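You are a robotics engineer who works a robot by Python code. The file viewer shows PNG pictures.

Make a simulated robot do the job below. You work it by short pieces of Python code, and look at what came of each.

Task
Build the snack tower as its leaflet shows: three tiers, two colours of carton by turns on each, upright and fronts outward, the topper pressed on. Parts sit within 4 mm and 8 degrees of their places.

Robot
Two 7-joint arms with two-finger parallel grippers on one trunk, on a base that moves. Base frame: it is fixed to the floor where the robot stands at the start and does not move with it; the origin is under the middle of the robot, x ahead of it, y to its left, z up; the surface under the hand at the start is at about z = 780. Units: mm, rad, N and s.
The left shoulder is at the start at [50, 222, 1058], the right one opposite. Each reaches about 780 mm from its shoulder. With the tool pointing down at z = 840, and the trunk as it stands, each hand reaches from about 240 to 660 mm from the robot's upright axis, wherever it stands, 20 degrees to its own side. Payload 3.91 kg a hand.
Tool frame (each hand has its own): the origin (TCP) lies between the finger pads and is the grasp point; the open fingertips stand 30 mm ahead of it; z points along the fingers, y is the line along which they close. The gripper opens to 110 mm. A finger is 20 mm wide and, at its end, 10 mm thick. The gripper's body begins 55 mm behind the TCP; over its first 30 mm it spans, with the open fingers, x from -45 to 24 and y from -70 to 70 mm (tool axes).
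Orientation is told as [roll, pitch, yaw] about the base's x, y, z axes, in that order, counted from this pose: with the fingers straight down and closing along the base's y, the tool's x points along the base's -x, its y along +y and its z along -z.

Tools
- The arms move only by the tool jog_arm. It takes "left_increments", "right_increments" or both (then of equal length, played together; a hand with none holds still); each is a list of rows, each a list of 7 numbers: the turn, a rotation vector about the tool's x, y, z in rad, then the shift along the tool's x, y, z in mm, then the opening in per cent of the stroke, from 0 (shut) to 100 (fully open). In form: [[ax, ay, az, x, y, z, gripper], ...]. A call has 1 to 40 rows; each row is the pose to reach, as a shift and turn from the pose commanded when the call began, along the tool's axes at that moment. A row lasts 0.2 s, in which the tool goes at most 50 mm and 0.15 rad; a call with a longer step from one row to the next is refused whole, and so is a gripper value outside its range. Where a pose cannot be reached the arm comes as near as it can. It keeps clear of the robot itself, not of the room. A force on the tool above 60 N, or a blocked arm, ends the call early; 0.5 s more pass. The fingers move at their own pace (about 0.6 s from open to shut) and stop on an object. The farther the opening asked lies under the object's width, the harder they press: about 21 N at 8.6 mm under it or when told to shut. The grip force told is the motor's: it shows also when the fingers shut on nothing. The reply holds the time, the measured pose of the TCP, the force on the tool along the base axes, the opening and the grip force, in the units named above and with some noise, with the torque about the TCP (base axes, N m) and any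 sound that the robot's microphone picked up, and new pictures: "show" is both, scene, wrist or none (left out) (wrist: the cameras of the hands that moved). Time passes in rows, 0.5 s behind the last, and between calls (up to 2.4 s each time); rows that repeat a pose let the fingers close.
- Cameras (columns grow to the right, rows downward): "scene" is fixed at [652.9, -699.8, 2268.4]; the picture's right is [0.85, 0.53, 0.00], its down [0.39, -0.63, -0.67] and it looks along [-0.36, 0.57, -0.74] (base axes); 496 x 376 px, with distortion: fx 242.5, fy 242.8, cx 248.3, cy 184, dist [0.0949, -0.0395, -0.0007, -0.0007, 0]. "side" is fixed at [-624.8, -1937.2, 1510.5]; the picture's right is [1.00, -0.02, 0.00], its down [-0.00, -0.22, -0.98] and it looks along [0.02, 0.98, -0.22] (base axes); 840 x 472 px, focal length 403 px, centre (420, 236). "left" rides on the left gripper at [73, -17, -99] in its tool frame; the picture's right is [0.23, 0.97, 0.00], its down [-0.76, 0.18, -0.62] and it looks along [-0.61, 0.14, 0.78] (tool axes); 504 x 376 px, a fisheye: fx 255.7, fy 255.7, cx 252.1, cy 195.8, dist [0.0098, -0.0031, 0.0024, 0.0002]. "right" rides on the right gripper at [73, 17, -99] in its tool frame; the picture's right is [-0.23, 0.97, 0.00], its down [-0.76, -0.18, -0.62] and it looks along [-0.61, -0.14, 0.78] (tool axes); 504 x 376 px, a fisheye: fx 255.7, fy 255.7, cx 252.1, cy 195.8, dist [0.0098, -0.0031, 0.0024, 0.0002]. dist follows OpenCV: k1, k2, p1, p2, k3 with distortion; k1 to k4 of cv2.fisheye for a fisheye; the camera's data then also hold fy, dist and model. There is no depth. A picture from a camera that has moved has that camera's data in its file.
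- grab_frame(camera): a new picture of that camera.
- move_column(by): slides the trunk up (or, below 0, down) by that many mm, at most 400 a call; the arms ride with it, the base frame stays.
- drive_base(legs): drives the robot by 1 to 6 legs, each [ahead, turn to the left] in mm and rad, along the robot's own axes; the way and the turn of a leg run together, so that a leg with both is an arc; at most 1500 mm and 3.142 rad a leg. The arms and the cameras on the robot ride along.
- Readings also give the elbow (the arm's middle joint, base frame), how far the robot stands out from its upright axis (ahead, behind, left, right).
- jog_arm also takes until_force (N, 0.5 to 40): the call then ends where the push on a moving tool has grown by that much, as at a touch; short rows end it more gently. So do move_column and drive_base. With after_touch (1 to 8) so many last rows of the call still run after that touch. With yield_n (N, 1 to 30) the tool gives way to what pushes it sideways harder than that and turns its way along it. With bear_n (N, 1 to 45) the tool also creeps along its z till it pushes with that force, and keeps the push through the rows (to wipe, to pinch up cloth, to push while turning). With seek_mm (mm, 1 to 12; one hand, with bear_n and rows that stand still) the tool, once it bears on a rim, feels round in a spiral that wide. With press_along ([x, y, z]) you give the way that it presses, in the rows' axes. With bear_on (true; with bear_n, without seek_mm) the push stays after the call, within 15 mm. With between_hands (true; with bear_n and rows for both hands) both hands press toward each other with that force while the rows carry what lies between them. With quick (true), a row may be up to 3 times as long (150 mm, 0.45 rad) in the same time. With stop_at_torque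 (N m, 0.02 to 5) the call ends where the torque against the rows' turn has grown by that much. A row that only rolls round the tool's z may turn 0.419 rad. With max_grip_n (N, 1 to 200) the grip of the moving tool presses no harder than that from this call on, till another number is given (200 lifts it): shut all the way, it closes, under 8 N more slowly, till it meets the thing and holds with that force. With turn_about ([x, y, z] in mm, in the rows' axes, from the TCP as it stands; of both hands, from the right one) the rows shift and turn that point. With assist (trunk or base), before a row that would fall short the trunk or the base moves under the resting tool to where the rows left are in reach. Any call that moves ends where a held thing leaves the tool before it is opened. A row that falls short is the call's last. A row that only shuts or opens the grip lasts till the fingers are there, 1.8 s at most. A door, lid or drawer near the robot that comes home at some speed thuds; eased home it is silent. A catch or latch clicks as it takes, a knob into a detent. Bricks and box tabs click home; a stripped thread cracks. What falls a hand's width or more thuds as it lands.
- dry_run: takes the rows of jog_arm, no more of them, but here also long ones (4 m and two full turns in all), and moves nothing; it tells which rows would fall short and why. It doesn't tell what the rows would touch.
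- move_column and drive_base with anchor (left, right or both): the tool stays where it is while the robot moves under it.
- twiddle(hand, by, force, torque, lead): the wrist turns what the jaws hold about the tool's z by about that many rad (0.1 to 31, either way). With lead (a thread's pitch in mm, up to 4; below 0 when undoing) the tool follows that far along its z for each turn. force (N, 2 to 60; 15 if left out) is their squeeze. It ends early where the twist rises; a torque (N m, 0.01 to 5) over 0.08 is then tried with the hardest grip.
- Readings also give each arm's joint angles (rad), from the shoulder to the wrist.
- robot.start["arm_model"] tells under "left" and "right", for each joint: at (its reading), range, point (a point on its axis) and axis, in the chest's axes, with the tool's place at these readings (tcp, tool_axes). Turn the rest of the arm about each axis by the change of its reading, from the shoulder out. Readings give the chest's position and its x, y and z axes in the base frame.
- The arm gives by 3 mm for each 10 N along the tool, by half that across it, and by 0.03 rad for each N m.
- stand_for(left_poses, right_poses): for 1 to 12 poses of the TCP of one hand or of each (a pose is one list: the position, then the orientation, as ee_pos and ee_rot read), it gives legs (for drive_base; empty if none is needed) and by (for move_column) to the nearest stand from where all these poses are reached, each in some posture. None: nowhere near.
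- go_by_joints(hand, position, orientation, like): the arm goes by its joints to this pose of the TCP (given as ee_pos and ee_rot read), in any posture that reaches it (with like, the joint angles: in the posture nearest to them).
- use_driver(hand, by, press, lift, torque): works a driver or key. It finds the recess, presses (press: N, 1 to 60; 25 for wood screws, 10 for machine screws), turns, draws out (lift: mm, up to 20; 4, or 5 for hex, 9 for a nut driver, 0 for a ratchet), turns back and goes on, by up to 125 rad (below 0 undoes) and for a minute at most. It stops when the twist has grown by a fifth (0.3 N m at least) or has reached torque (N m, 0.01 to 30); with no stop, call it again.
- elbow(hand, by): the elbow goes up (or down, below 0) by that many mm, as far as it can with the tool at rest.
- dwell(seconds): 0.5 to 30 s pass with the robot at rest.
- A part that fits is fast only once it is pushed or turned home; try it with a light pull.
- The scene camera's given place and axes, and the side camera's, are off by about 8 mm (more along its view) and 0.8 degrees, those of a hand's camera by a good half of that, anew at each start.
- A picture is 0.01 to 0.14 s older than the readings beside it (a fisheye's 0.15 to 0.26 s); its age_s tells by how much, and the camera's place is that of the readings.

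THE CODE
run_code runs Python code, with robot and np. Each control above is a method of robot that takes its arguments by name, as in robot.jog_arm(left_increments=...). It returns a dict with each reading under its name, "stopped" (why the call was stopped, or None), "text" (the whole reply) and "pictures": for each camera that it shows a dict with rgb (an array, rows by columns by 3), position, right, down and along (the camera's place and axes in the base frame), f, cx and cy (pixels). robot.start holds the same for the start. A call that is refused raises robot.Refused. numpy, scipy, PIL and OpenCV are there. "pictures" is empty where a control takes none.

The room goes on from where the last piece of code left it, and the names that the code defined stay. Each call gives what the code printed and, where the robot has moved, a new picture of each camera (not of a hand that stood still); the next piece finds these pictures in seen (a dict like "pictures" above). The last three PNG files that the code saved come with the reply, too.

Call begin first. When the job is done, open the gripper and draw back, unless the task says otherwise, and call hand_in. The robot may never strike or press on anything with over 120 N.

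Request:
begin()

```text
The code runs in /workdir/runs/start0.
clock: 0.0
left_ee_pos: [319.0, 245.7, 1128.9]
left_ee_rot: [-0.001, -0.002, 0.001]
left_contact_force: [-0.7, -0.2, -0.1]
left_moment: [0.01, 0.0, -0.03]
left_finger_gap: 110.0
left_grasp_force: 0.0
left_joint angles: [-0.173, 2.332, 0.745, 1.885, -0.702, 1.702, -2.402]
left_elbow: [99.0, 429.9, 1266.1]
right_ee_pos: [402.5, -31.2, 1029.2]
right_ee_rot: [0.001, -0.002, 0.0]
right_contact_force: [-0.3, -0.7, 0.6]
right_moment: [0.0, 0.01, 0.01]
right_finger_gap: 110.1
right_grasp_force: 0.1
right_joint angles: [1.806, 0.318, -1.328, 1.625, -1.319, 1.868, -1.768]
right_elbow: [326.1, -296.9, 1132.3]
trunk travel left (down, up): [-300.0, 182.0]
robot x, y, heading: [-2.2, -1.5, -0.007]
stands out: [447.0, 293.0, 503.0, 359.0]
chest position: [0.3, 0.2, 1058.2]
chest axes: [[1.0, 0.0, 0.0], [0.0, 1.0, 0.0], [0.0, 0.0, 1.0]]
at 0 s; pictures: scene, right, left, side
```

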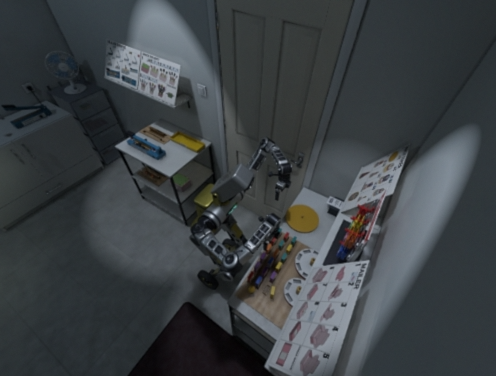

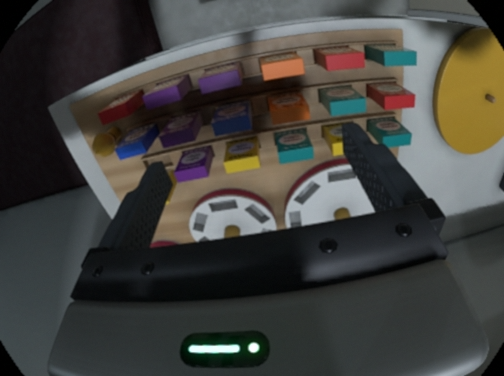

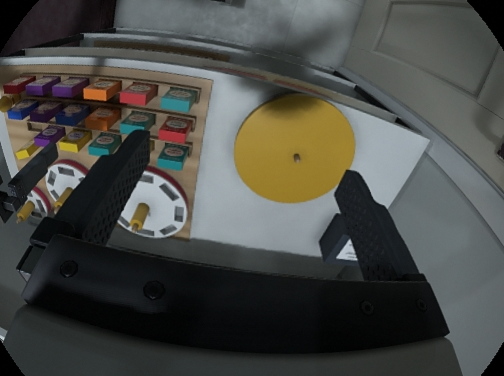

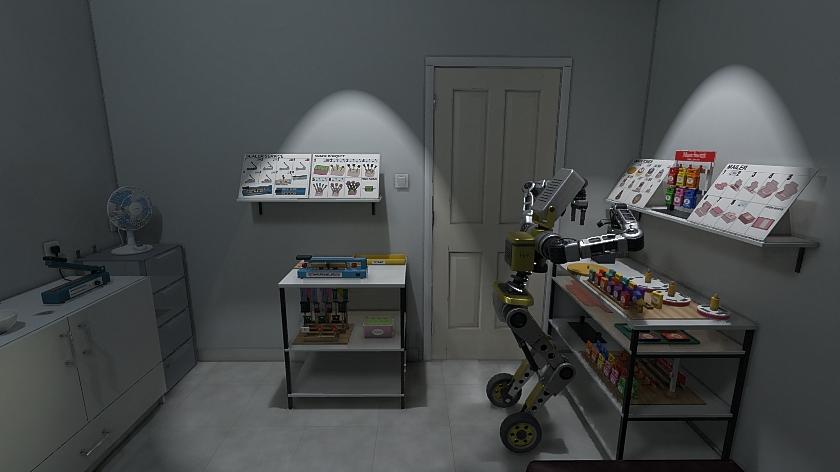

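```python
import numpy as np, cv2, os, json
from PIL import Image
print(os.getcwd())
s=robot.start
for k,v in s.items():
    if k not in('pictures','text'): print(k, v)
for k,p in s['pictures'].items():
    print(k,{a:(b if a!='rgb' else b.shape) for a,b in p.items()})
def up(img,f,name,box=None):
    if box: img=img[box[1]:box[3],box[0]:box[2]]
    Image.fromarray(cv2.resize(img,None,fx=f,fy=f,interpolation=cv2.INTER_CUBIC)).save(name)
up(s['pictures']['side']['rgb'],4,'a.png',(540,120,840,430))
up(s['pictures']['scene']['rgb'],5,'b.png',(190,130,430,376))
```

```text
/workdir/runs/start0
stopped None
clock 0.0
left_ee_pos [319.0, 245.7, 1128.9]
left_ee_rot [-0.001, -0.002, 0.001]
left_contact_force [-0.7, -0.2, -0.1]
left_moment [0.01, 0.0, -0.03]
left_finger_gap 110.0
left_grasp_force 0.0
left_joint angles [-0.173, 2.332, 0.745, 1.885, -0.702, 1.702, -2.402]
left_elbow [99.0, 429.9, 1266.1]
right_ee_pos [402.5, -31.2, 1029.2]
right_ee_rot [0.001, -0.002, 0.0]
right_contact_force [-0.3, -0.7, 0.6]
right_moment [0.0, 0.01, 0.01]
right_finger_gap 110.1
right_grasp_force 0.1
right_joint angles [1.806, 0.318, -1.328, 1.625, -1.319, 1.868, -1.768]
right_elbow [326.1, -296.9, 1132.3]
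trunk travel left (down, up) [-300.0, 182.0]
robot x, y, heading [-2.2, -1.5, -0.007]
stands out [447.0, 293.0, 503.0, 359.0]
chest position [0.3, 0.2, 1058.2]
chest axes [[1.0, 0.0, 0.0], [0.0, 1.0, 0.0], [0.0, 0.0, 1.0]]
arm_model {'left': {'at': [-0.17209, 2.33228, 0.74578, 1.88426, -0.7018, 1.70239, -2.40157], 'range': [[-1.15192, 2.96706], [-0.40143, 2.56563], [-2.56563, 2.56563], [0.03491, 2.51327], [-2.86234, 2.86234], [-2.00713, 2.00713], [-3.00197, 3.00197]], 'point': [[50.0, 157.8, 0.0], [50.0, 222.2, 0.0], [60.5, 286.9, 60.7], [101.3, 428.3, 209.5], [176.0, 377.6, 236.7], [319.3, 246.6, 262.4], [319.3, 246.6, 207.4]], 'axis': [[0.0, -1.0, 0.0], [0.9852, 0.0, -0.1712], [-0.1181, -0.7239, -0.6798], [0.5776, 0.5068, -0.64], [-0.732, 0.6686, -0.1312], [0.6744, 0.7384, 0.0], [0.0, 0.0, 1.0]], 'slides': [False, False, False, False, False, False, False], 'tcp': [319.3, 246.6, 72.4], 'tool_axes': [[-1.0, 0.0, 0.0], [0.0, 1.0, 0.0], [0.0, 0.0, -1.0]]}, 'right': {'at': [1.80676, 0.31695, -1.32785, 1.62543, -1.31877, 1.86715, -1.76767], 'range': [[-1.15192, 2.96706], [-0.40143, 2.56563], [-2.56563, 2.56563], [0.03491, 2.51327], [-2.86234, 2.86234], [-2.00713, 2.00713], [-3.00197, 3.00197]], 'point': [[50.0, -157.8, 0.0], [50.0, -222.2, 0.0], [132.5, -250.1, 19.8], [329.7, -296.6, 72.2], [365.7, -215.3, 103.9], [402.3, -31.7, 161.1], [402.3, -31.7, 106.1]], 'axis': [[0.0, -1.0, 0.0], [0.2338, 0.0, -0.9723], [0.9239, -0.3117, 0.2221], [-0.2998, -0.2286, 0.9262], [0.1871, 0.9379, 0.292], [-0.9807, 0.1957, 0.0], [0.0, 0.0, -1.0]], 'slides': [False, False, False, False, False, False, False], 'tcp': [402.3, -31.7, -28.9], 'tool_axes': [[-1.0, 0.0001, 0.0], [0.0001, 1.0, 0.0], [0.0, 0.0, -1.0]]}}
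scene {'position': array([ 652.9, -699.8, 2268.4]), 'right': array([0.8473, 0.5311, 0.    ]), 'down': array([ 0.3944, -0.6292, -0.6697]), 'along': array([-0.3557,  0.5674, -0.7426]), 'f': 242.5, 'cx': 248.3, 'cy': 184.0, 'fy': 242.8, 'dist': array([ 0.0949, -0.0395, -0.0007, -0.0007,  0.    ]), 'model': 'radial', 'age_s': 0.095, 'rgb': (376, 496, 3)}
right {'position': array([ 328.6,  -15.5, 1127.2]), 'right': array([ 2.279e-01,  9.737e-01, -5.000e-04]), 'down': array([ 0.7616, -0.1779,  0.6231]), 'along': array([ 0.6067, -0.1424, -0.7822]), 'f': 255.7, 'cx': 252.1, 'cy': 195.8, 'fy': 255.7, 'dist': array([ 0.0098, -0.0031,  0.0024,  0.0002]), 'model': 'fisheye', 'age_s': 0.247, 'rgb': (376, 504, 3)}
left {'position': array([ 245.8,  228.4, 1229.5]), 'right': array([-0.2266,  0.974 ,  0.    ]), 'down': array([0.7618, 0.1771, 0.6231]), 'along': array([ 0.6069,  0.1413, -0.7821]), 'f': 255.7, 'cx': 252.1, 'cy': 195.8, 'fy': 255.7, 'dist': array([ 0.0098, -0.0031,  0.0024,  0.0002]), 'model': 'fisheye', 'age_s': 0.247, 'rgb': (376, 504, 3)}
side {'position': array([ -624.8, -1937.2,  1510.5]), 'right': array([ 0.9998, -0.0182,  0.    ]), 'down': array([-0.004 , -0.2205, -0.9754]), 'along': array([ 0.0178,  0.9752, -0.2205]), 'f': 402.7, 'cx': 420.0, 'cy': 236.0, 'age_s': 0.112, 'rgb': (472, 840, 3)}
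at 0 s; pictures: a.png, b.png
```

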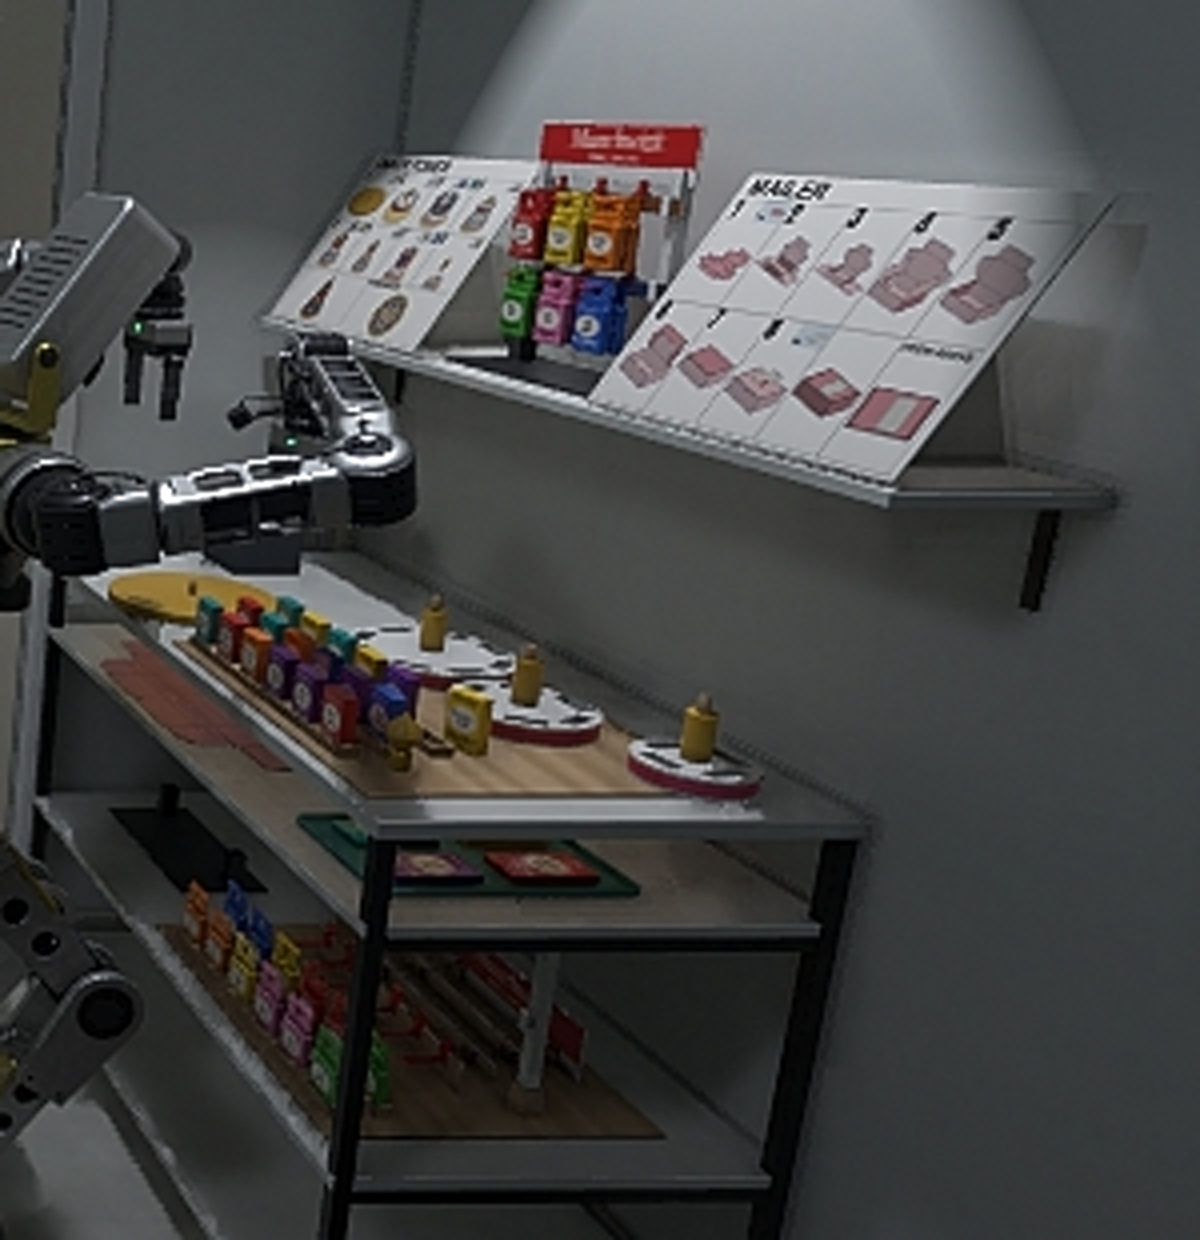

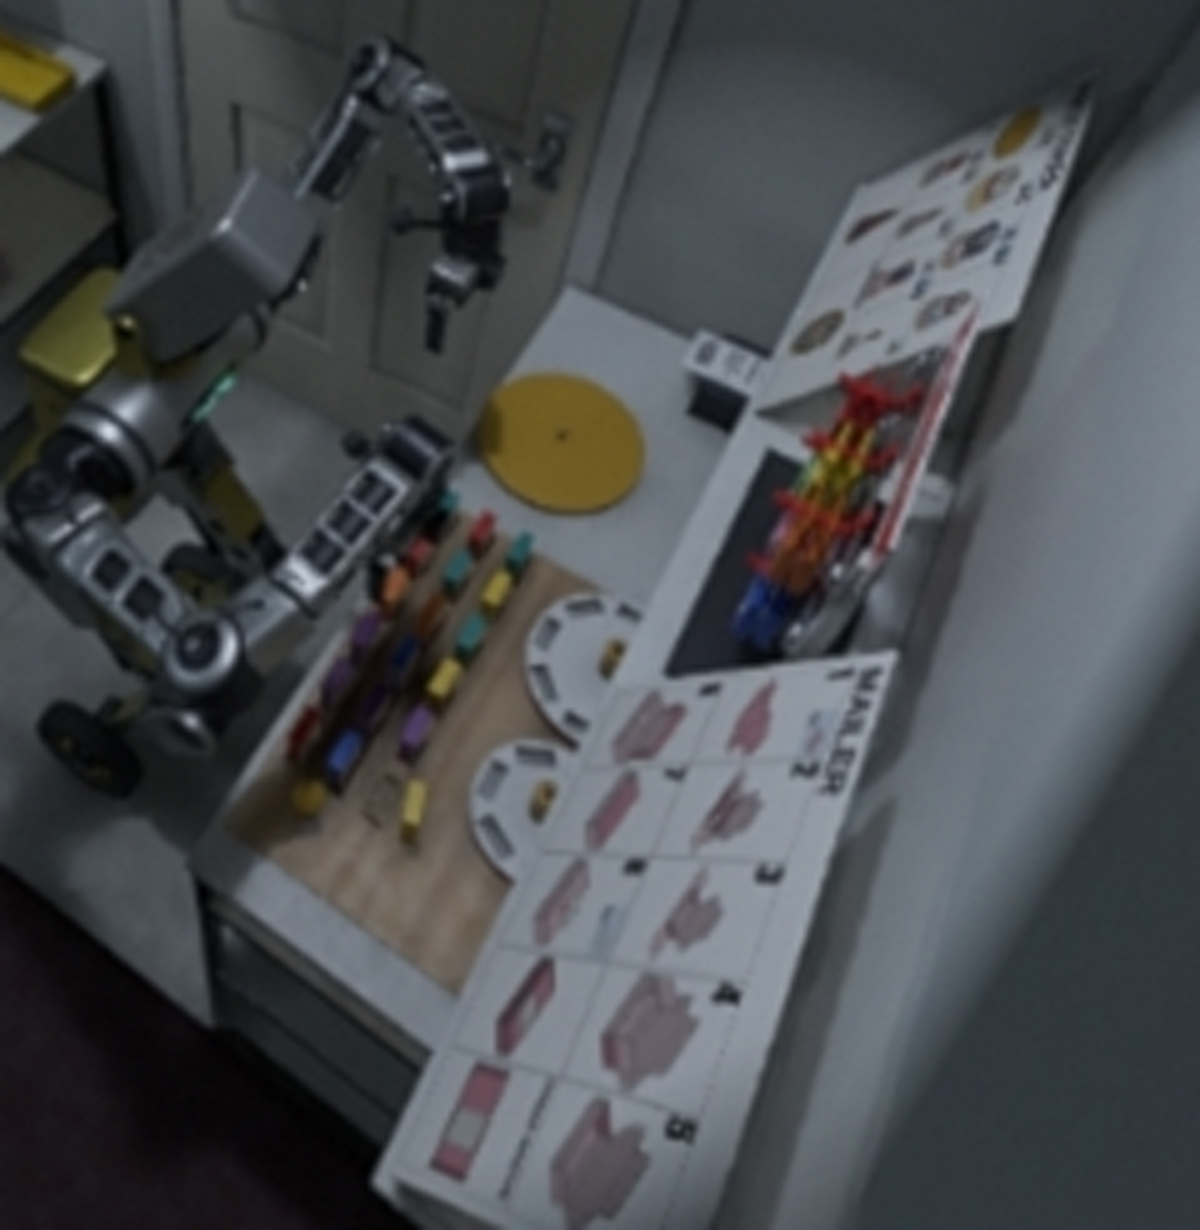

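```python
from scipy.spatial.transform import Rotation as Rot, Slerp
np.set_printoptions(precision=1,suppress=True,linewidth=160)
R0=np.diag([-1.,1,-1])
def rpy2R(r): return Rot.from_euler('xyz',r).as_matrix()@R0
def R2rpy(R): return Rot.from_matrix(R@R0.T).as_euler('xyz')
def camR(c): return np.array([c['right'],c['down'],c['along']],float)
def camK(c): return np.array([[c['f'],0,c['cx']],[0,c.get('fy',c['f']),c['cy']],[0,0,1.]])
def proj(c,P):
    P=np.atleast_2d(np.array(P,float)); X=(P-c['position'])@camR(c).T
    m=c.get('model')
    if m=='fisheye':
        r=np.hypot(X[:,0],X[:,1]); th=np.arctan2(r,X[:,2]); k=c['dist']
        td=th*(1+k[0]*th**2+k[1]*th**4+k[2]*th**6+k[3]*th**8)
        sc=td/np.maximum(r,1e-9)
        return np.c_[c['f']*X[:,0]*sc+c['cx'],c['fy']*X[:,1]*sc+c['cy']]
    d=np.array(c.get('dist',np.zeros(5)),float)
    return cv2.projectPoints(X,np.zeros(3),np.zeros(3),camK(c),d)[0].reshape(-1,2)
def ray(c,uv):
    uv=np.atleast_2d(np.array(uv,float))
    if c.get('model')=='fisheye':
        x=(uv[:,0]-c['cx'])/c['f']; y=(uv[:,1]-c['cy'])/c['fy']; td=np.hypot(x,y); th=td.copy(); k=c['dist']
        for i in range(8): th=td/(1+k[0]*th**2+k[1]*th**4+k[2]*th**6+k[3]*th**8)
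        s_=np.sin(th)/np.maximum(td,1e-9); d=np.c_[x*s_,y*s_,np.cos(th)]
    else:
        n=cv2.undistortPoints(uv.reshape(-1,1,2),camK(c),np.array(c.get('dist',np.zeros(5)),float)).reshape(-1,2)
        d=np.c_[n,np.ones(len(n))]; d/=np.linalg.norm(d,axis=1)[:,None]
    return d@camR(c)
def onz(c,uv,z):
    d=ray(c,uv); return c['position']+d*((z-c['position'][2])/d[:,2])[:,None]
def tri(obs):
    A=np.zeros((3,3));b=np.zeros(3)
    for c,uv in obs:
        d=ray(c,uv)[0]; M=np.eye(3)-np.outer(d,d); A+=M; b+=M@c['position']
    P=np.linalg.solve(A,b)
    return P,[float(np.linalg.norm(proj(c,P)[0]-uv).round(1)) for c,uv in obs]
P0=s['pictures']; sc=P0['scene']; sd=P0['side']
A=lambda x,y:(540+x/4,120+y/4); B=lambda x,y:(190+x/5,130+y/5)
for n,a,b in [('leaf TL',A(375,155),B(1092,85)),('leaf BL',A(262,315),B(858,185)),('leaf BR',A(412,352),B(755,410)),('mail TL',A(752,172),B(897,652)),('mail BL',A(590,403),B(615,688)),('mail BR',A(895,485),B(375,1185)),('table FR',A(372,820),B(190,865)),('base pin',A(193,588),B(562,435)),('topper',A(403,730),B(310,797))]:
    print(n,tri([(sd,a),(sc,b)]))
print(onz(sc,[B(568,287),B(190,865),B(562,435),B(700,335),B(685,365)],780))
```

```text
leaf TL (array([ 808.6,  653.5, 1413.5]), [3.6, 4.1])
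leaf BL (array([ 653.4,  673.8, 1159. ]), [2.0, 2.0])
leaf BR (array([ 657.9,  245.3, 1166.1]), [1.9, 1.8])
mail TL (array([ 802.5, -130.4, 1428.5]), [3.0, 3.6])
mail BL (array([ 648.8, -134.5, 1167.2]), [1.7, 1.6])
mail BR (array([ 635.8, -564.5, 1173.9]), [2.9, 2.9])
table FR (array([ 312.3, -380.9,  764.9]), [2.7, 1.9])
base pin (array([442.2, 374.5, 786.6]), [1.6, 1.2])
topper (array([ 401.7, -263.5,  819.1]), [1.9, 1.4])
[[ 340.6  644.6  780. ]
 [ 323.6 -390.3  780. ]
 [ 448.5  372.4  780. ]
 [ 553.5  660.6  780. ]
 [ 554.4  591.5  780. ]]
at 0 s; pictures: none, as the robot has not moved
```

```python
last=dict(robot.start)
def upd(r):
    global last
    for k,v in r.items():
        if k not in('pictures',): last[k]=v
    return r
def pose(h): return np.array(last[h+'_ee_pos'],float), rpy2R(last[h+'_ee_rot'])
grip={'left':100,'right':100}
def rows_to(h,wps,g=None,step=40,astep=0.12,p0=None,Rs=None):
    p,R=pose(h)
    if p0 is not None: p,R=p0,Rs
    g=grip[h] if g is None else g
    rows=[];pp,RR=p,R
    for w in wps:
        q=np.array(w[0],float); Q=RR if w[1] is None else w[1]
        st=w[2] if len(w)>2 else step
        rv=Rot.from_matrix(RR.T@Q).as_rotvec()
        n=max(1,int(np.ceil(max(np.linalg.norm(q-pp)/st,np.linalg.norm(rv)/astep))))
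        for i in range(1,n+1):
            t=i/n; Ri=RR@Rot.from_rotvec(rv*t).as_matrix(); pi=pp+(q-pp)*t
            rows.append([*map(float,Rot.from_matrix(R.T@Ri).as_rotvec()),*map(float,R.T@(pi-p)),float(g)])
        pp,RR=q,Q
    return rows
def st(h,r=None):
    r=r or last
    print(h,'pos',r[h+'_ee_pos'],'rot',r[h+'_ee_rot'],'F',r[h+'_contact_force'],'gap',r[h+'_finger_gap'],'gF',r[h+'_grasp_force'],'elb',r[h+'_elbow'],'stop',r.get('stopped'),'t',r.get('clock'))
def dry(h,wps,**k):
    r=robot.dry_run(**{h+'_increments':rows_to(h,wps,step=100,astep=0.4)}); print(r['text']); return r
def mv(h,wps,g=None,step=40,astep=0.12,hold=0,quiet=False,**k):
    rows=rows_to(h,wps,g,step,astep)
    rows+= [rows[-1]]*hold
    if g is not None: grip[h]=g
    r=upd(robot.jog_arm(**{h+'_increments':rows},**k))
    if not quiet or r['stopped']: st(h,r)
    return r
dry('left',[([520,450,1330],rpy2R([0,-0.9,0]))])
dry('left',[([580,450,1360],rpy2R([0,-0.9,0]))])
dry('left',[([590,450,1300],rpy2R([0,-1.1,0]))])
```

```text
left hand would fall short: row 4 (row 4: joint 7 at its end (1 is at the shoulder); short by 49.0 mm and 0.122 rad; another posture of the arm reaches the last pose; with assist the robot looks for a place from which the rows are in reach)
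left hand would fall short: row 4, 5 (row 4: joint 7 at its end (1 is at the shoulder); short by 31.0 mm and 0.07 rad; the last pose is in reach with the trunk moved by 150.0 mm; with assist the robot looks for a place from which the rows are in reach)
left hand would fall short: row 4 (row 4: joint 7 at its end (1 is at the shoulder); short by 36.0 mm and 0.105 rad; another posture of the arm reaches the last pose; with assist the robot looks for a place from which the rows are in reach)
at 0 s; pictures: scene, side
```

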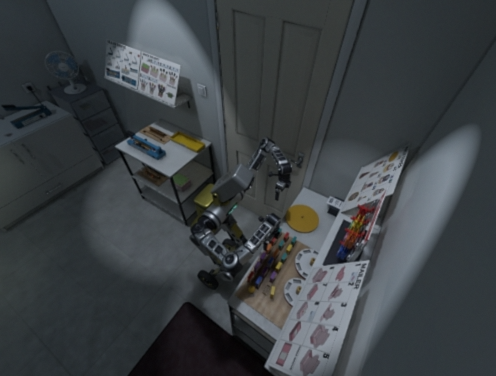

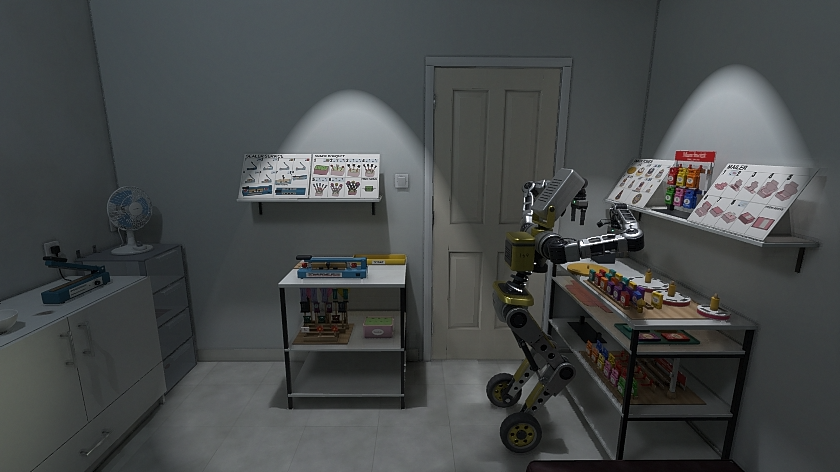

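```python
AM=robot.start['arm_model']
def fk(h,q,chest=None,full=False):
    m=AM[h]; R=np.eye(3); t=np.zeros(3); pts=[];axs=[]
    for i in range(7):
        a=np.array(m['axis'][i]); a=a/np.linalg.norm(a); p=np.array(m['point'][i])
        pts.append(R@p+t); axs.append(R@a)
        Ri=Rot.from_rotvec(a*(q[i]-m['at'][i])).as_matrix()
        t=t+R@(p-Ri@p); R=R@Ri
    P=R@np.array(m['tcp'])+t; Q=R@np.array(m['tool_axes']).T
    cp,cR=chest if chest else (np.array(last['chest position']),np.array(last['chest axes']).T)
    if full: return cR@P+cp,cR@Q,np.array(pts)@cR.T+cp,np.array(axs)@cR.T
    return cR@P+cp,cR@Q
def ik(h,P,Q,q0,chest=None,it=80,margin=0.08):
    rg=np.array(AM[h]['range']); q=np.array(q0,float)
    for i in range(it):
        p,R,pts,ax=fk(h,q,chest,True)
        e=np.r_[(P-p)/300,Rot.from_matrix(Q@R.T).as_rotvec()]
        if np.linalg.norm(e)<1e-4: break
        J=np.r_[np.cross(ax,p-pts).T/300,ax.T]
        free=np.ones(7,bool)
        for k in range(3):
            Jf=J*free
            dq=Jf.T@np.linalg.solve(Jf@Jf.T+1e-3*np.eye(6),e)
            bad=((q<=rg[:,0]+margin+1e-6)&(dq<0))|((q>=rg[:,1]-margin-1e-6)&(dq>0))
            if not (bad&free).any(): break
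            free&=~bad
        n=np.abs(dq).max()
        if n>0.4: dq*=0.4/n
        q=np.clip(q+dq,rg[:,0]+margin,rg[:,1]-margin)
    return q,np.linalg.norm(e),pts
def sols(h,P,Q,chest=None,n=25):
    rg=np.array(AM[h]['range']); out=[]; rs=np.random.RandomState(0)
    for i in range(n):
        q,e,pts=ik(h,np.array(P,float),Q,rs.uniform(rg[:,0],rg[:,1]),chest)
        if e<1e-3: out.append((q,pts[3]))
    return out
for q,e in sols('left',[520,450,1330],rpy2R([0,-0.9,0])): print(np.round(q,2).tolist(),e)
```

```text
[2.8, 0.19, 2.49, 0.81, 0.6, 1.21, 2.49] [ 162.9  292.  1325.6]
[-0.35, 2.44, 0.66, 0.81, 2.25, -1.28, -0.11] [ 145.   404.8 1274.4]
[2.3, 0.05, 1.22, 0.81, -1.2, -1.71, -0.81] [ 265.7  256.3 1261.8]
[2.13, 0.17, 0.73, 0.81, -0.66, -1.89, -0.67] [ 289.3  286.  1225.1]
[2.7, 0.1, 2.19, 0.81, 0.94, 1.3, 2.39] [ 185.8  269.7 1319.7]
[2.18, 0.12, 0.88, 0.81, -0.84, -1.84, -0.73] [ 284.   274.3 1236.3]
[2.11, 0.19, 0.67, 0.81, 2.55, 1.9, 2.49] [ 290.7  290.9 1221. ]
[2.33, 0.04, 1.28, 0.81, 1.87, 1.68, 2.32] [ 261.1  254.  1266.9]
[-0.31, 2.49, 0.51, 0.81, 2.39, -1.24, -0.15] [ 140.3  396.2 1283.4]
[-0.89, 2.35, 2.06, 0.81, 1.23, -1.7, -0.04] [ 217.1  421.  1205.7]
[-0.34, 2.44, 0.66, 0.81, 2.26, -1.28, -0.11] [ 144.8  404.4 1274.9]
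[2.7, 0.1, 2.18, 0.81, 0.95, 1.31, 2.38] [ 186.9  268.9 1319.3]
[-0.78, 2.33, 1.8, 0.81, 1.42, -1.62, -0.02] [ 201.2  425.7 1216. ]
[-0.44, 2.38, 0.95, 0.81, 2.01, -1.37, -0.05] [ 156.6  417.  1257.8]
[2.14, 0.16, 0.77, 0.81, -0.71, -1.87, -0.69] [ 288.1  282.7 1228. ]
at 0 s; pictures: none, as the robot has not moved
```

```python
def Rz(a): return Rot.from_rotvec([0,0,a]).as_matrix()
for a in(-0.5,0.5):
    print(a); dry('left',[([500,450,1330],rpy2R([0,-0.9,0])@Rz(a))])
```

```text
-0.5
every row is in reach
0.5
left hand would fall short: row 3, 4 (row 3: joint 7 at its end (1 is at the shoulder); short by 52.0 mm and 0.157 rad; another posture of the arm reaches the last pose; with assist the robot looks for a place from which the rows are in reach)
at 0 s; pictures: scene, side
```

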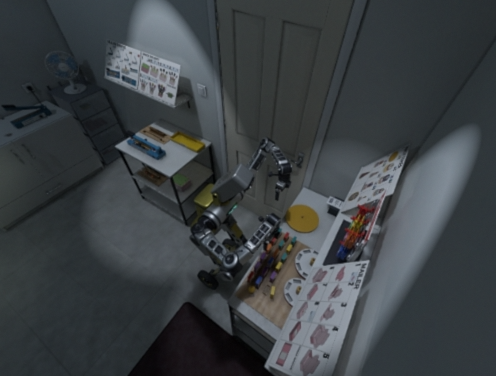

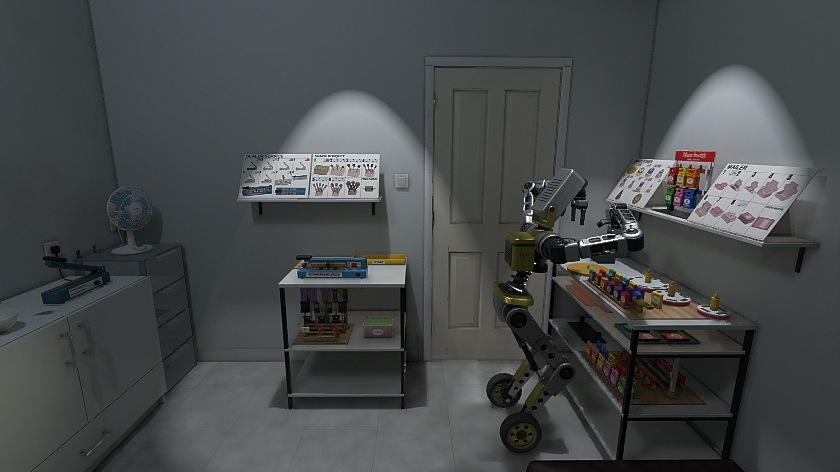

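```python
r=mv('left',[([500,450,1330],rpy2R([0,-0.9,0])@Rz(-0.5))],hold=2)
def grab(cam):
    r=robot.grab_frame(camera=cam); upd(r); return r['pictures'][cam]
def rect(c,O,U,V,w,h,res):
    # O top-left, U right dir, V down dir, w,h mm, res px/mm
    xs,ys=np.meshgrid(np.arange(int(w*res))/res,np.arange(int(h*res))/res)
    P=np.array(O,float)+xs[...,None]*np.array(U)+ys[...,None]*np.array(V)
    uv=proj(c,P.reshape(-1,3)).reshape(*xs.shape,2).astype(np.float32)
    return cv2.remap(c['rgb'],uv[...,0],uv[...,1],cv2.INTER_CUBIC)
def save(a,n): Image.fromarray(np.clip(a,0,255).astype(np.uint8)).save(n)
c=grab('left')
LV=np.array([-0.52,0,-0.854]); LO=np.array([808,670,1415.])-LV*20+[0,20,0]
save(rect(c,LO,[0,-1,0],LV,470,340,3),'a.png')
print(last['left_joint angles'])
```

```text
left pos [501.4, 450.9, 1332.3] rot [-0.535, -0.757, 0.717] F [-0.8, 0.0, 0.1] gap 110.0 gF 0.0 elb [132.7, 419.7, 1266.0] stop None t 2.5
[-0.312, 2.375, 0.761, 0.894, -1.012, 1.333, -2.695]
at 2 s; pictures: scene, left, side, a.png
```

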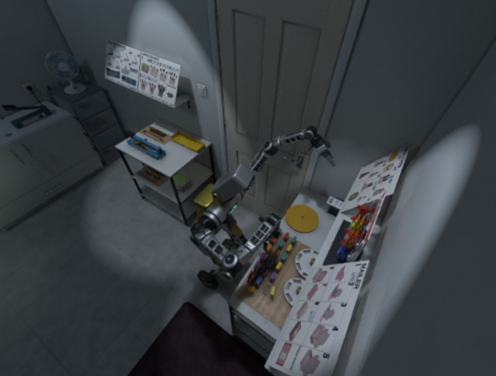

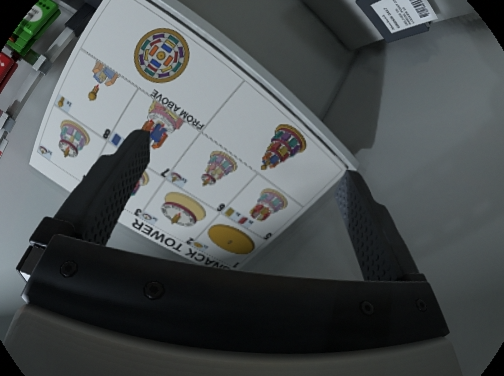

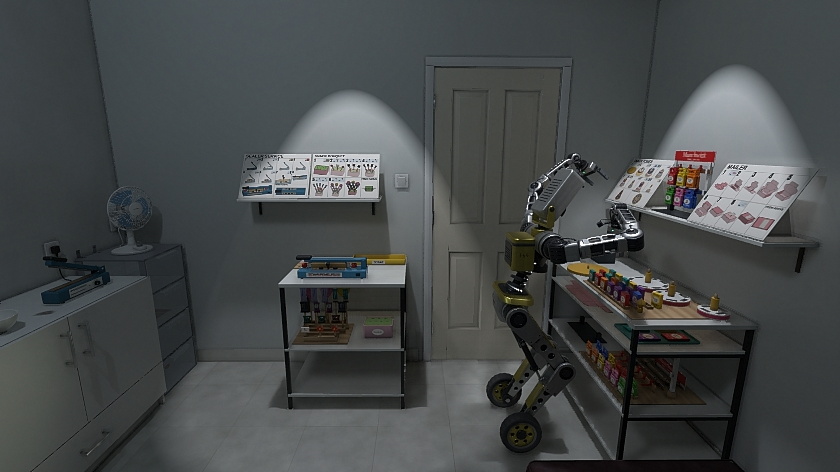

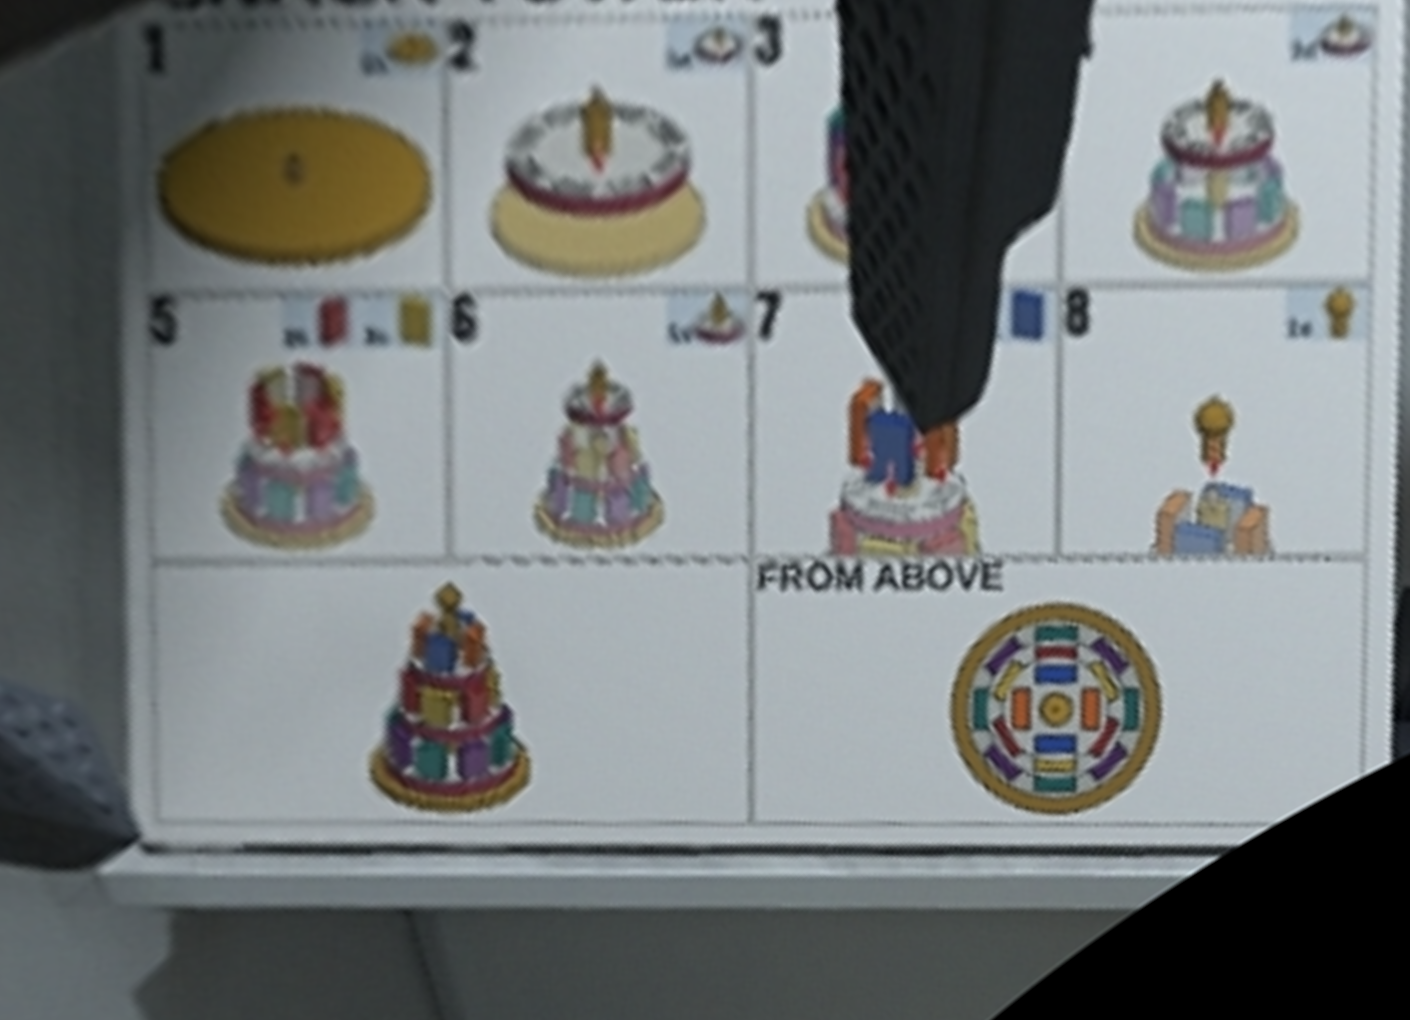

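```python
r=upd(robot.move_column(by=100)); st('left',r); print(last['chest position'])
Rl=rpy2R([0,-1.25,0])@Rz(-0.5)
dry('left',[([640,440,1400],Rl)])
```

```text
left pos [501.5, 449.4, 1430.0] rot [-0.535, -0.757, 0.717] F [-0.2, -0.5, 0.3] gap 110.0 gF 0.0 elb [131.8, 420.0, 1365.9] stop None t 4.2
[0.5, 0.3, 1159.2]
every row is in reach
at 4 s; pictures: scene, right, left, side
```

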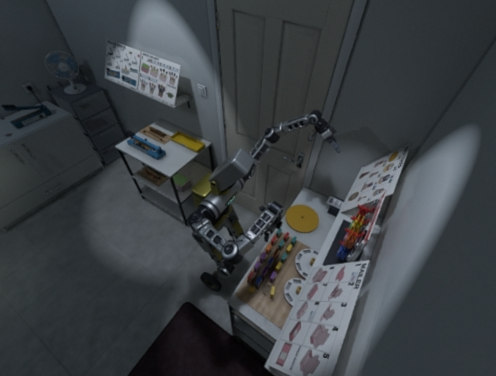

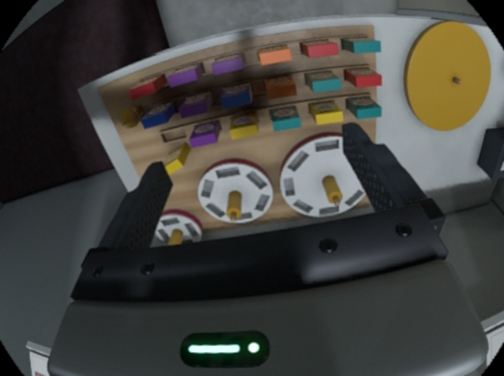

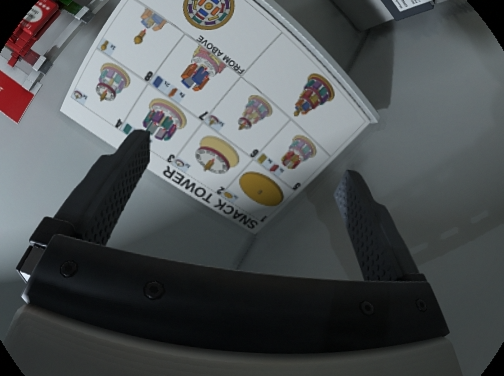

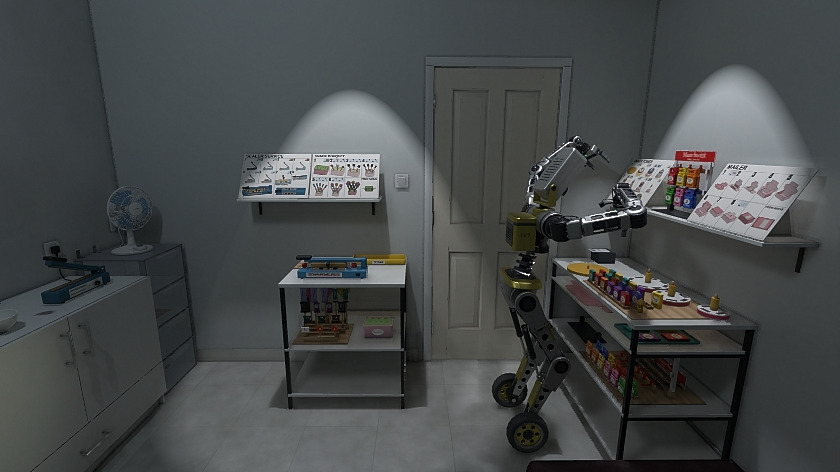

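```python
views={}
views['r_hi0']=seen['right']; views['leaf1']=seen['left']
r=mv('left',[([650,420,1410],rpy2R([0,-1.1,0])@Rz(-0.5))],hold=2)
c=grab('left'); views['leaf2']=c
LO2=LO-LV*25
save(rect(c,LO2,[0,-1,0],LV,470,340,3.2),'a.png')
```

```text
left pos [642.5, 420.4, 1411.7] rot [-0.748, -0.896, 0.87] F [0.1, -0.1, -0.1] gap 110.0 gF 0.0 elb [252.7, 367.0, 1321.9] stop None t 6.2
at 6 s; pictures: scene, left, side, a.png
```

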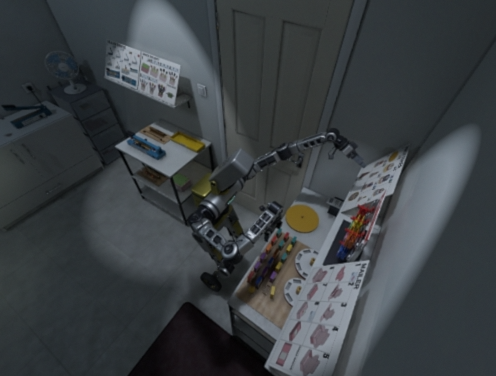

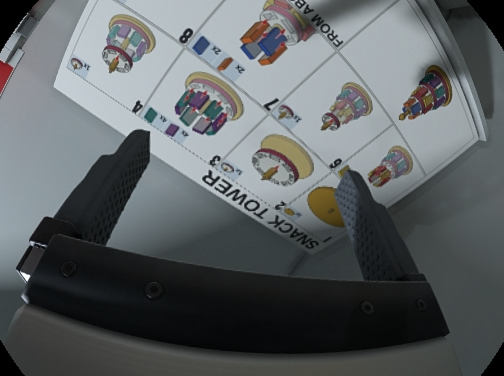

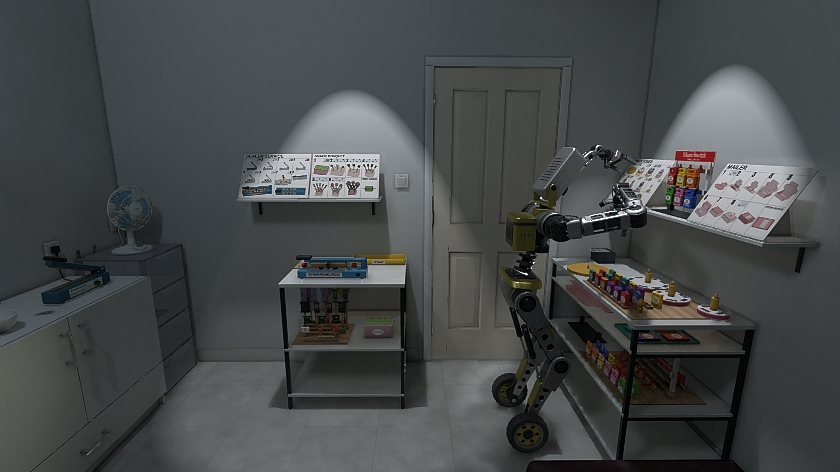

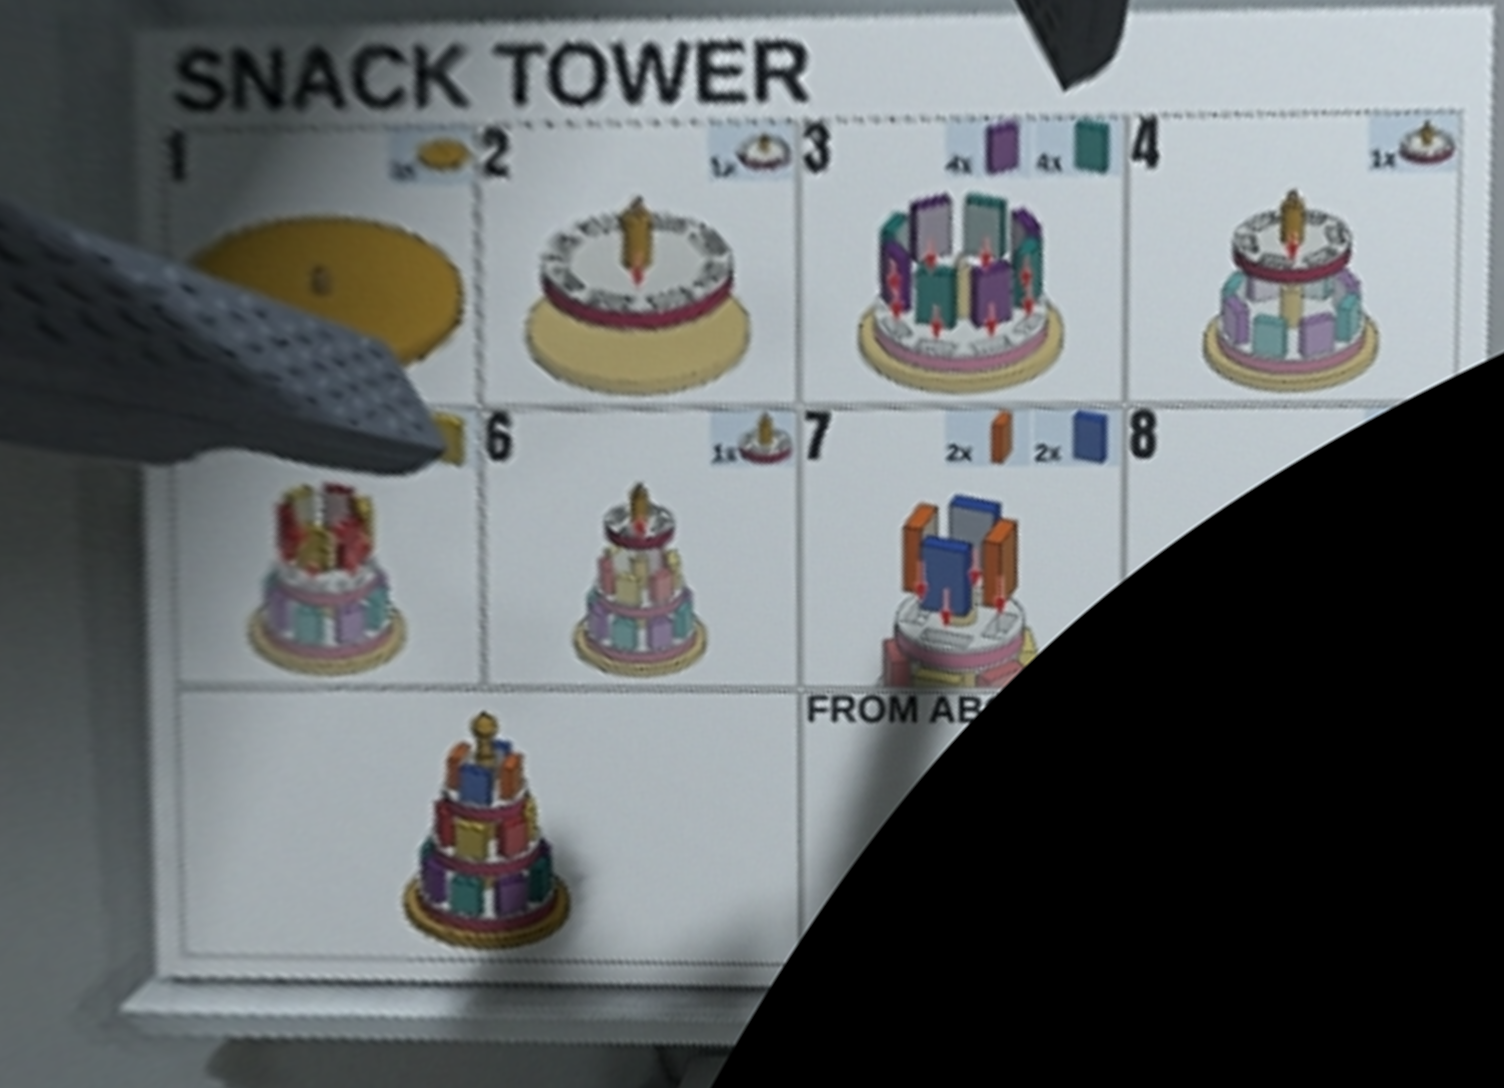

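```python
r=mv('left',[([600,400,1340],rpy2R([0,-1.0,0])@Rz(-0.5)),([600,345,1290],rpy2R([0,-1.0,0])@Rz(-0.5))],hold=2)
c=grab('left'); views['leaf3']=c
save(rect(c,LO2,[0,-1,0],LV,470,340,3.2),'a.png')
```

```text
left pos [600.2, 346.4, 1291.2] rot [-0.651, -0.833, 0.795] F [0.1, 0.7, -0.6] gap 110.0 gF 0.0 elb [196.1, 450.3, 1278.4] stop None t 7.8
at 8 s; pictures: scene, left, side, a.png
```

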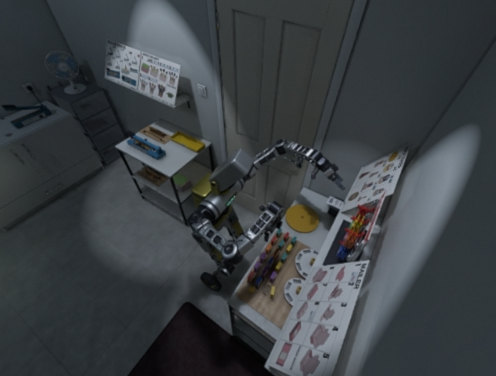

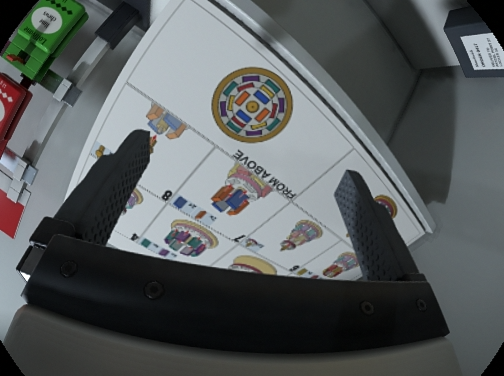

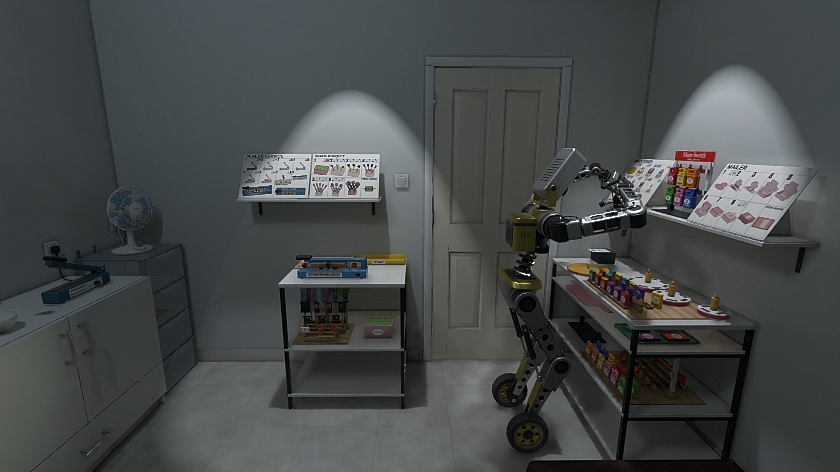

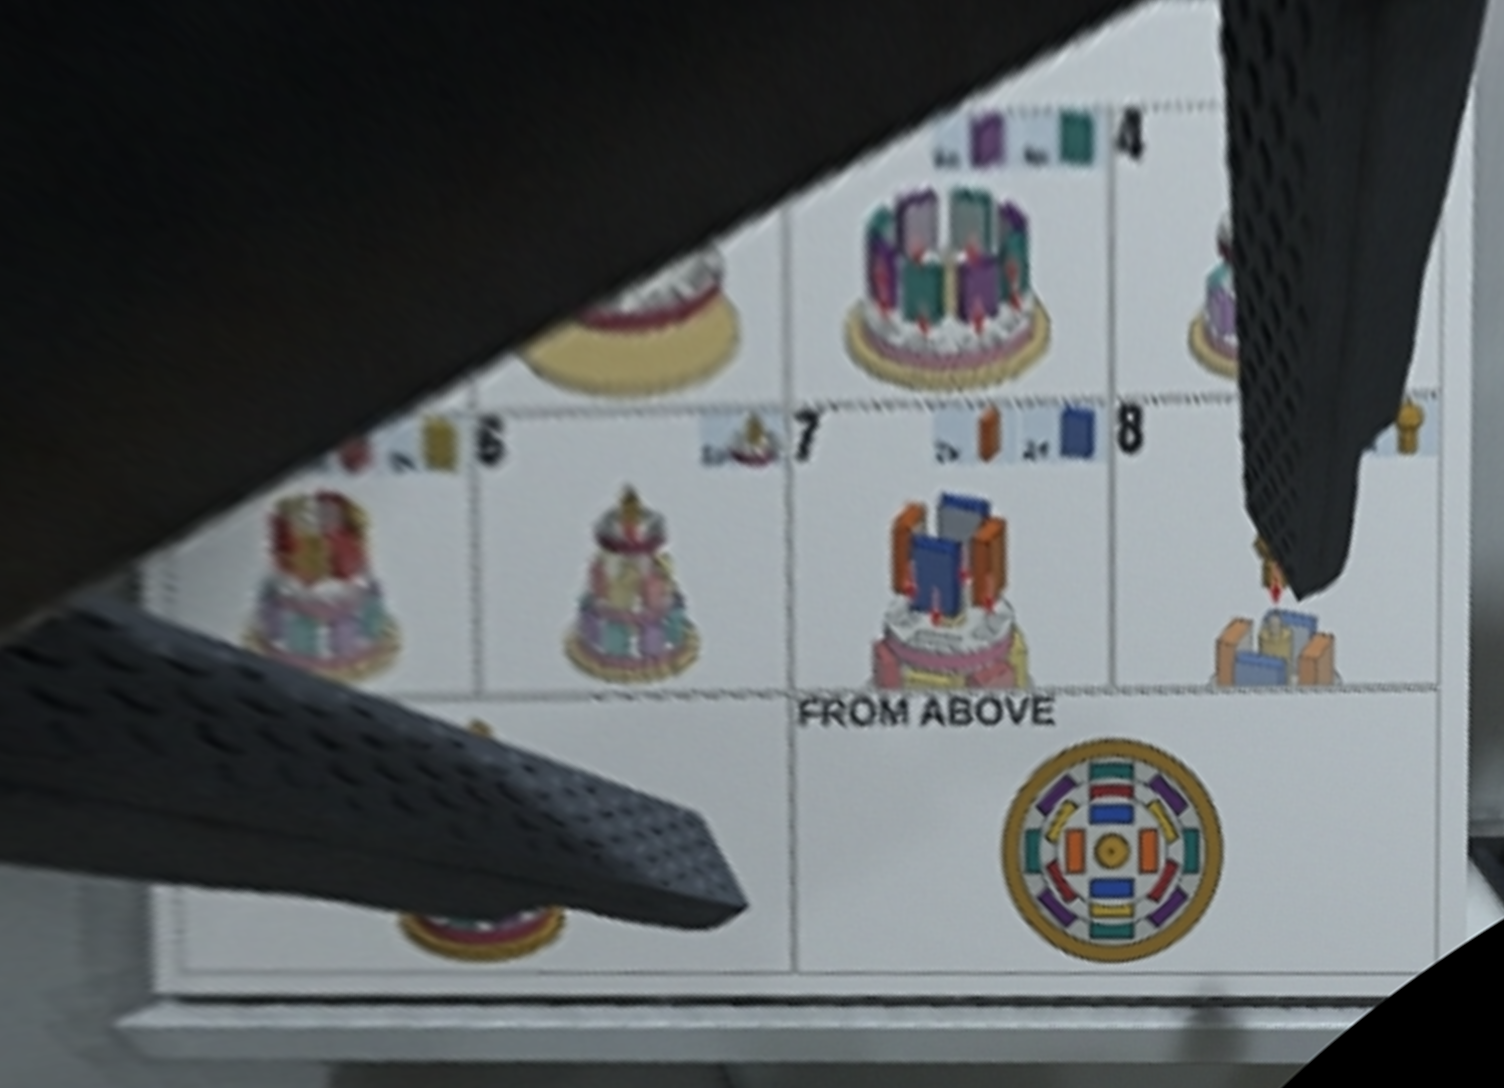

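```python
r=mv('left',[([480,380,1260],rpy2R([0,-0.6,0])@Rz(-0.4)),([430,420,1100],rpy2R([0,0,0.3]))],hold=1)
r=upd(robot.move_column(by=-100)); st('left',r)
c=grab('left'); views['base1']=c
up(c['rgb'],3,'a.png')
print(last['left_joint angles'])
```

```text
left pos [430.9, 418.6, 1099.5] rot [-0.003, 0.004, 0.306] F [0.0, 0.3, 0.4] gap 110.0 gF 0.0 elb [153.6, 488.5, 1244.9] stop None t 10.4
left pos [430.2, 418.7, 999.9] rot [-0.003, 0.0, 0.306] F [0.0, 0.8, -0.2] gap 110.0 gF 0.0 elb [153.0, 487.6, 1147.6] stop None t 12.1
[-0.777, 1.988, 0.948, 1.546, -1.276, 1.698, -2.522]
at 12 s; pictures: scene, right, left, side, a.png
```

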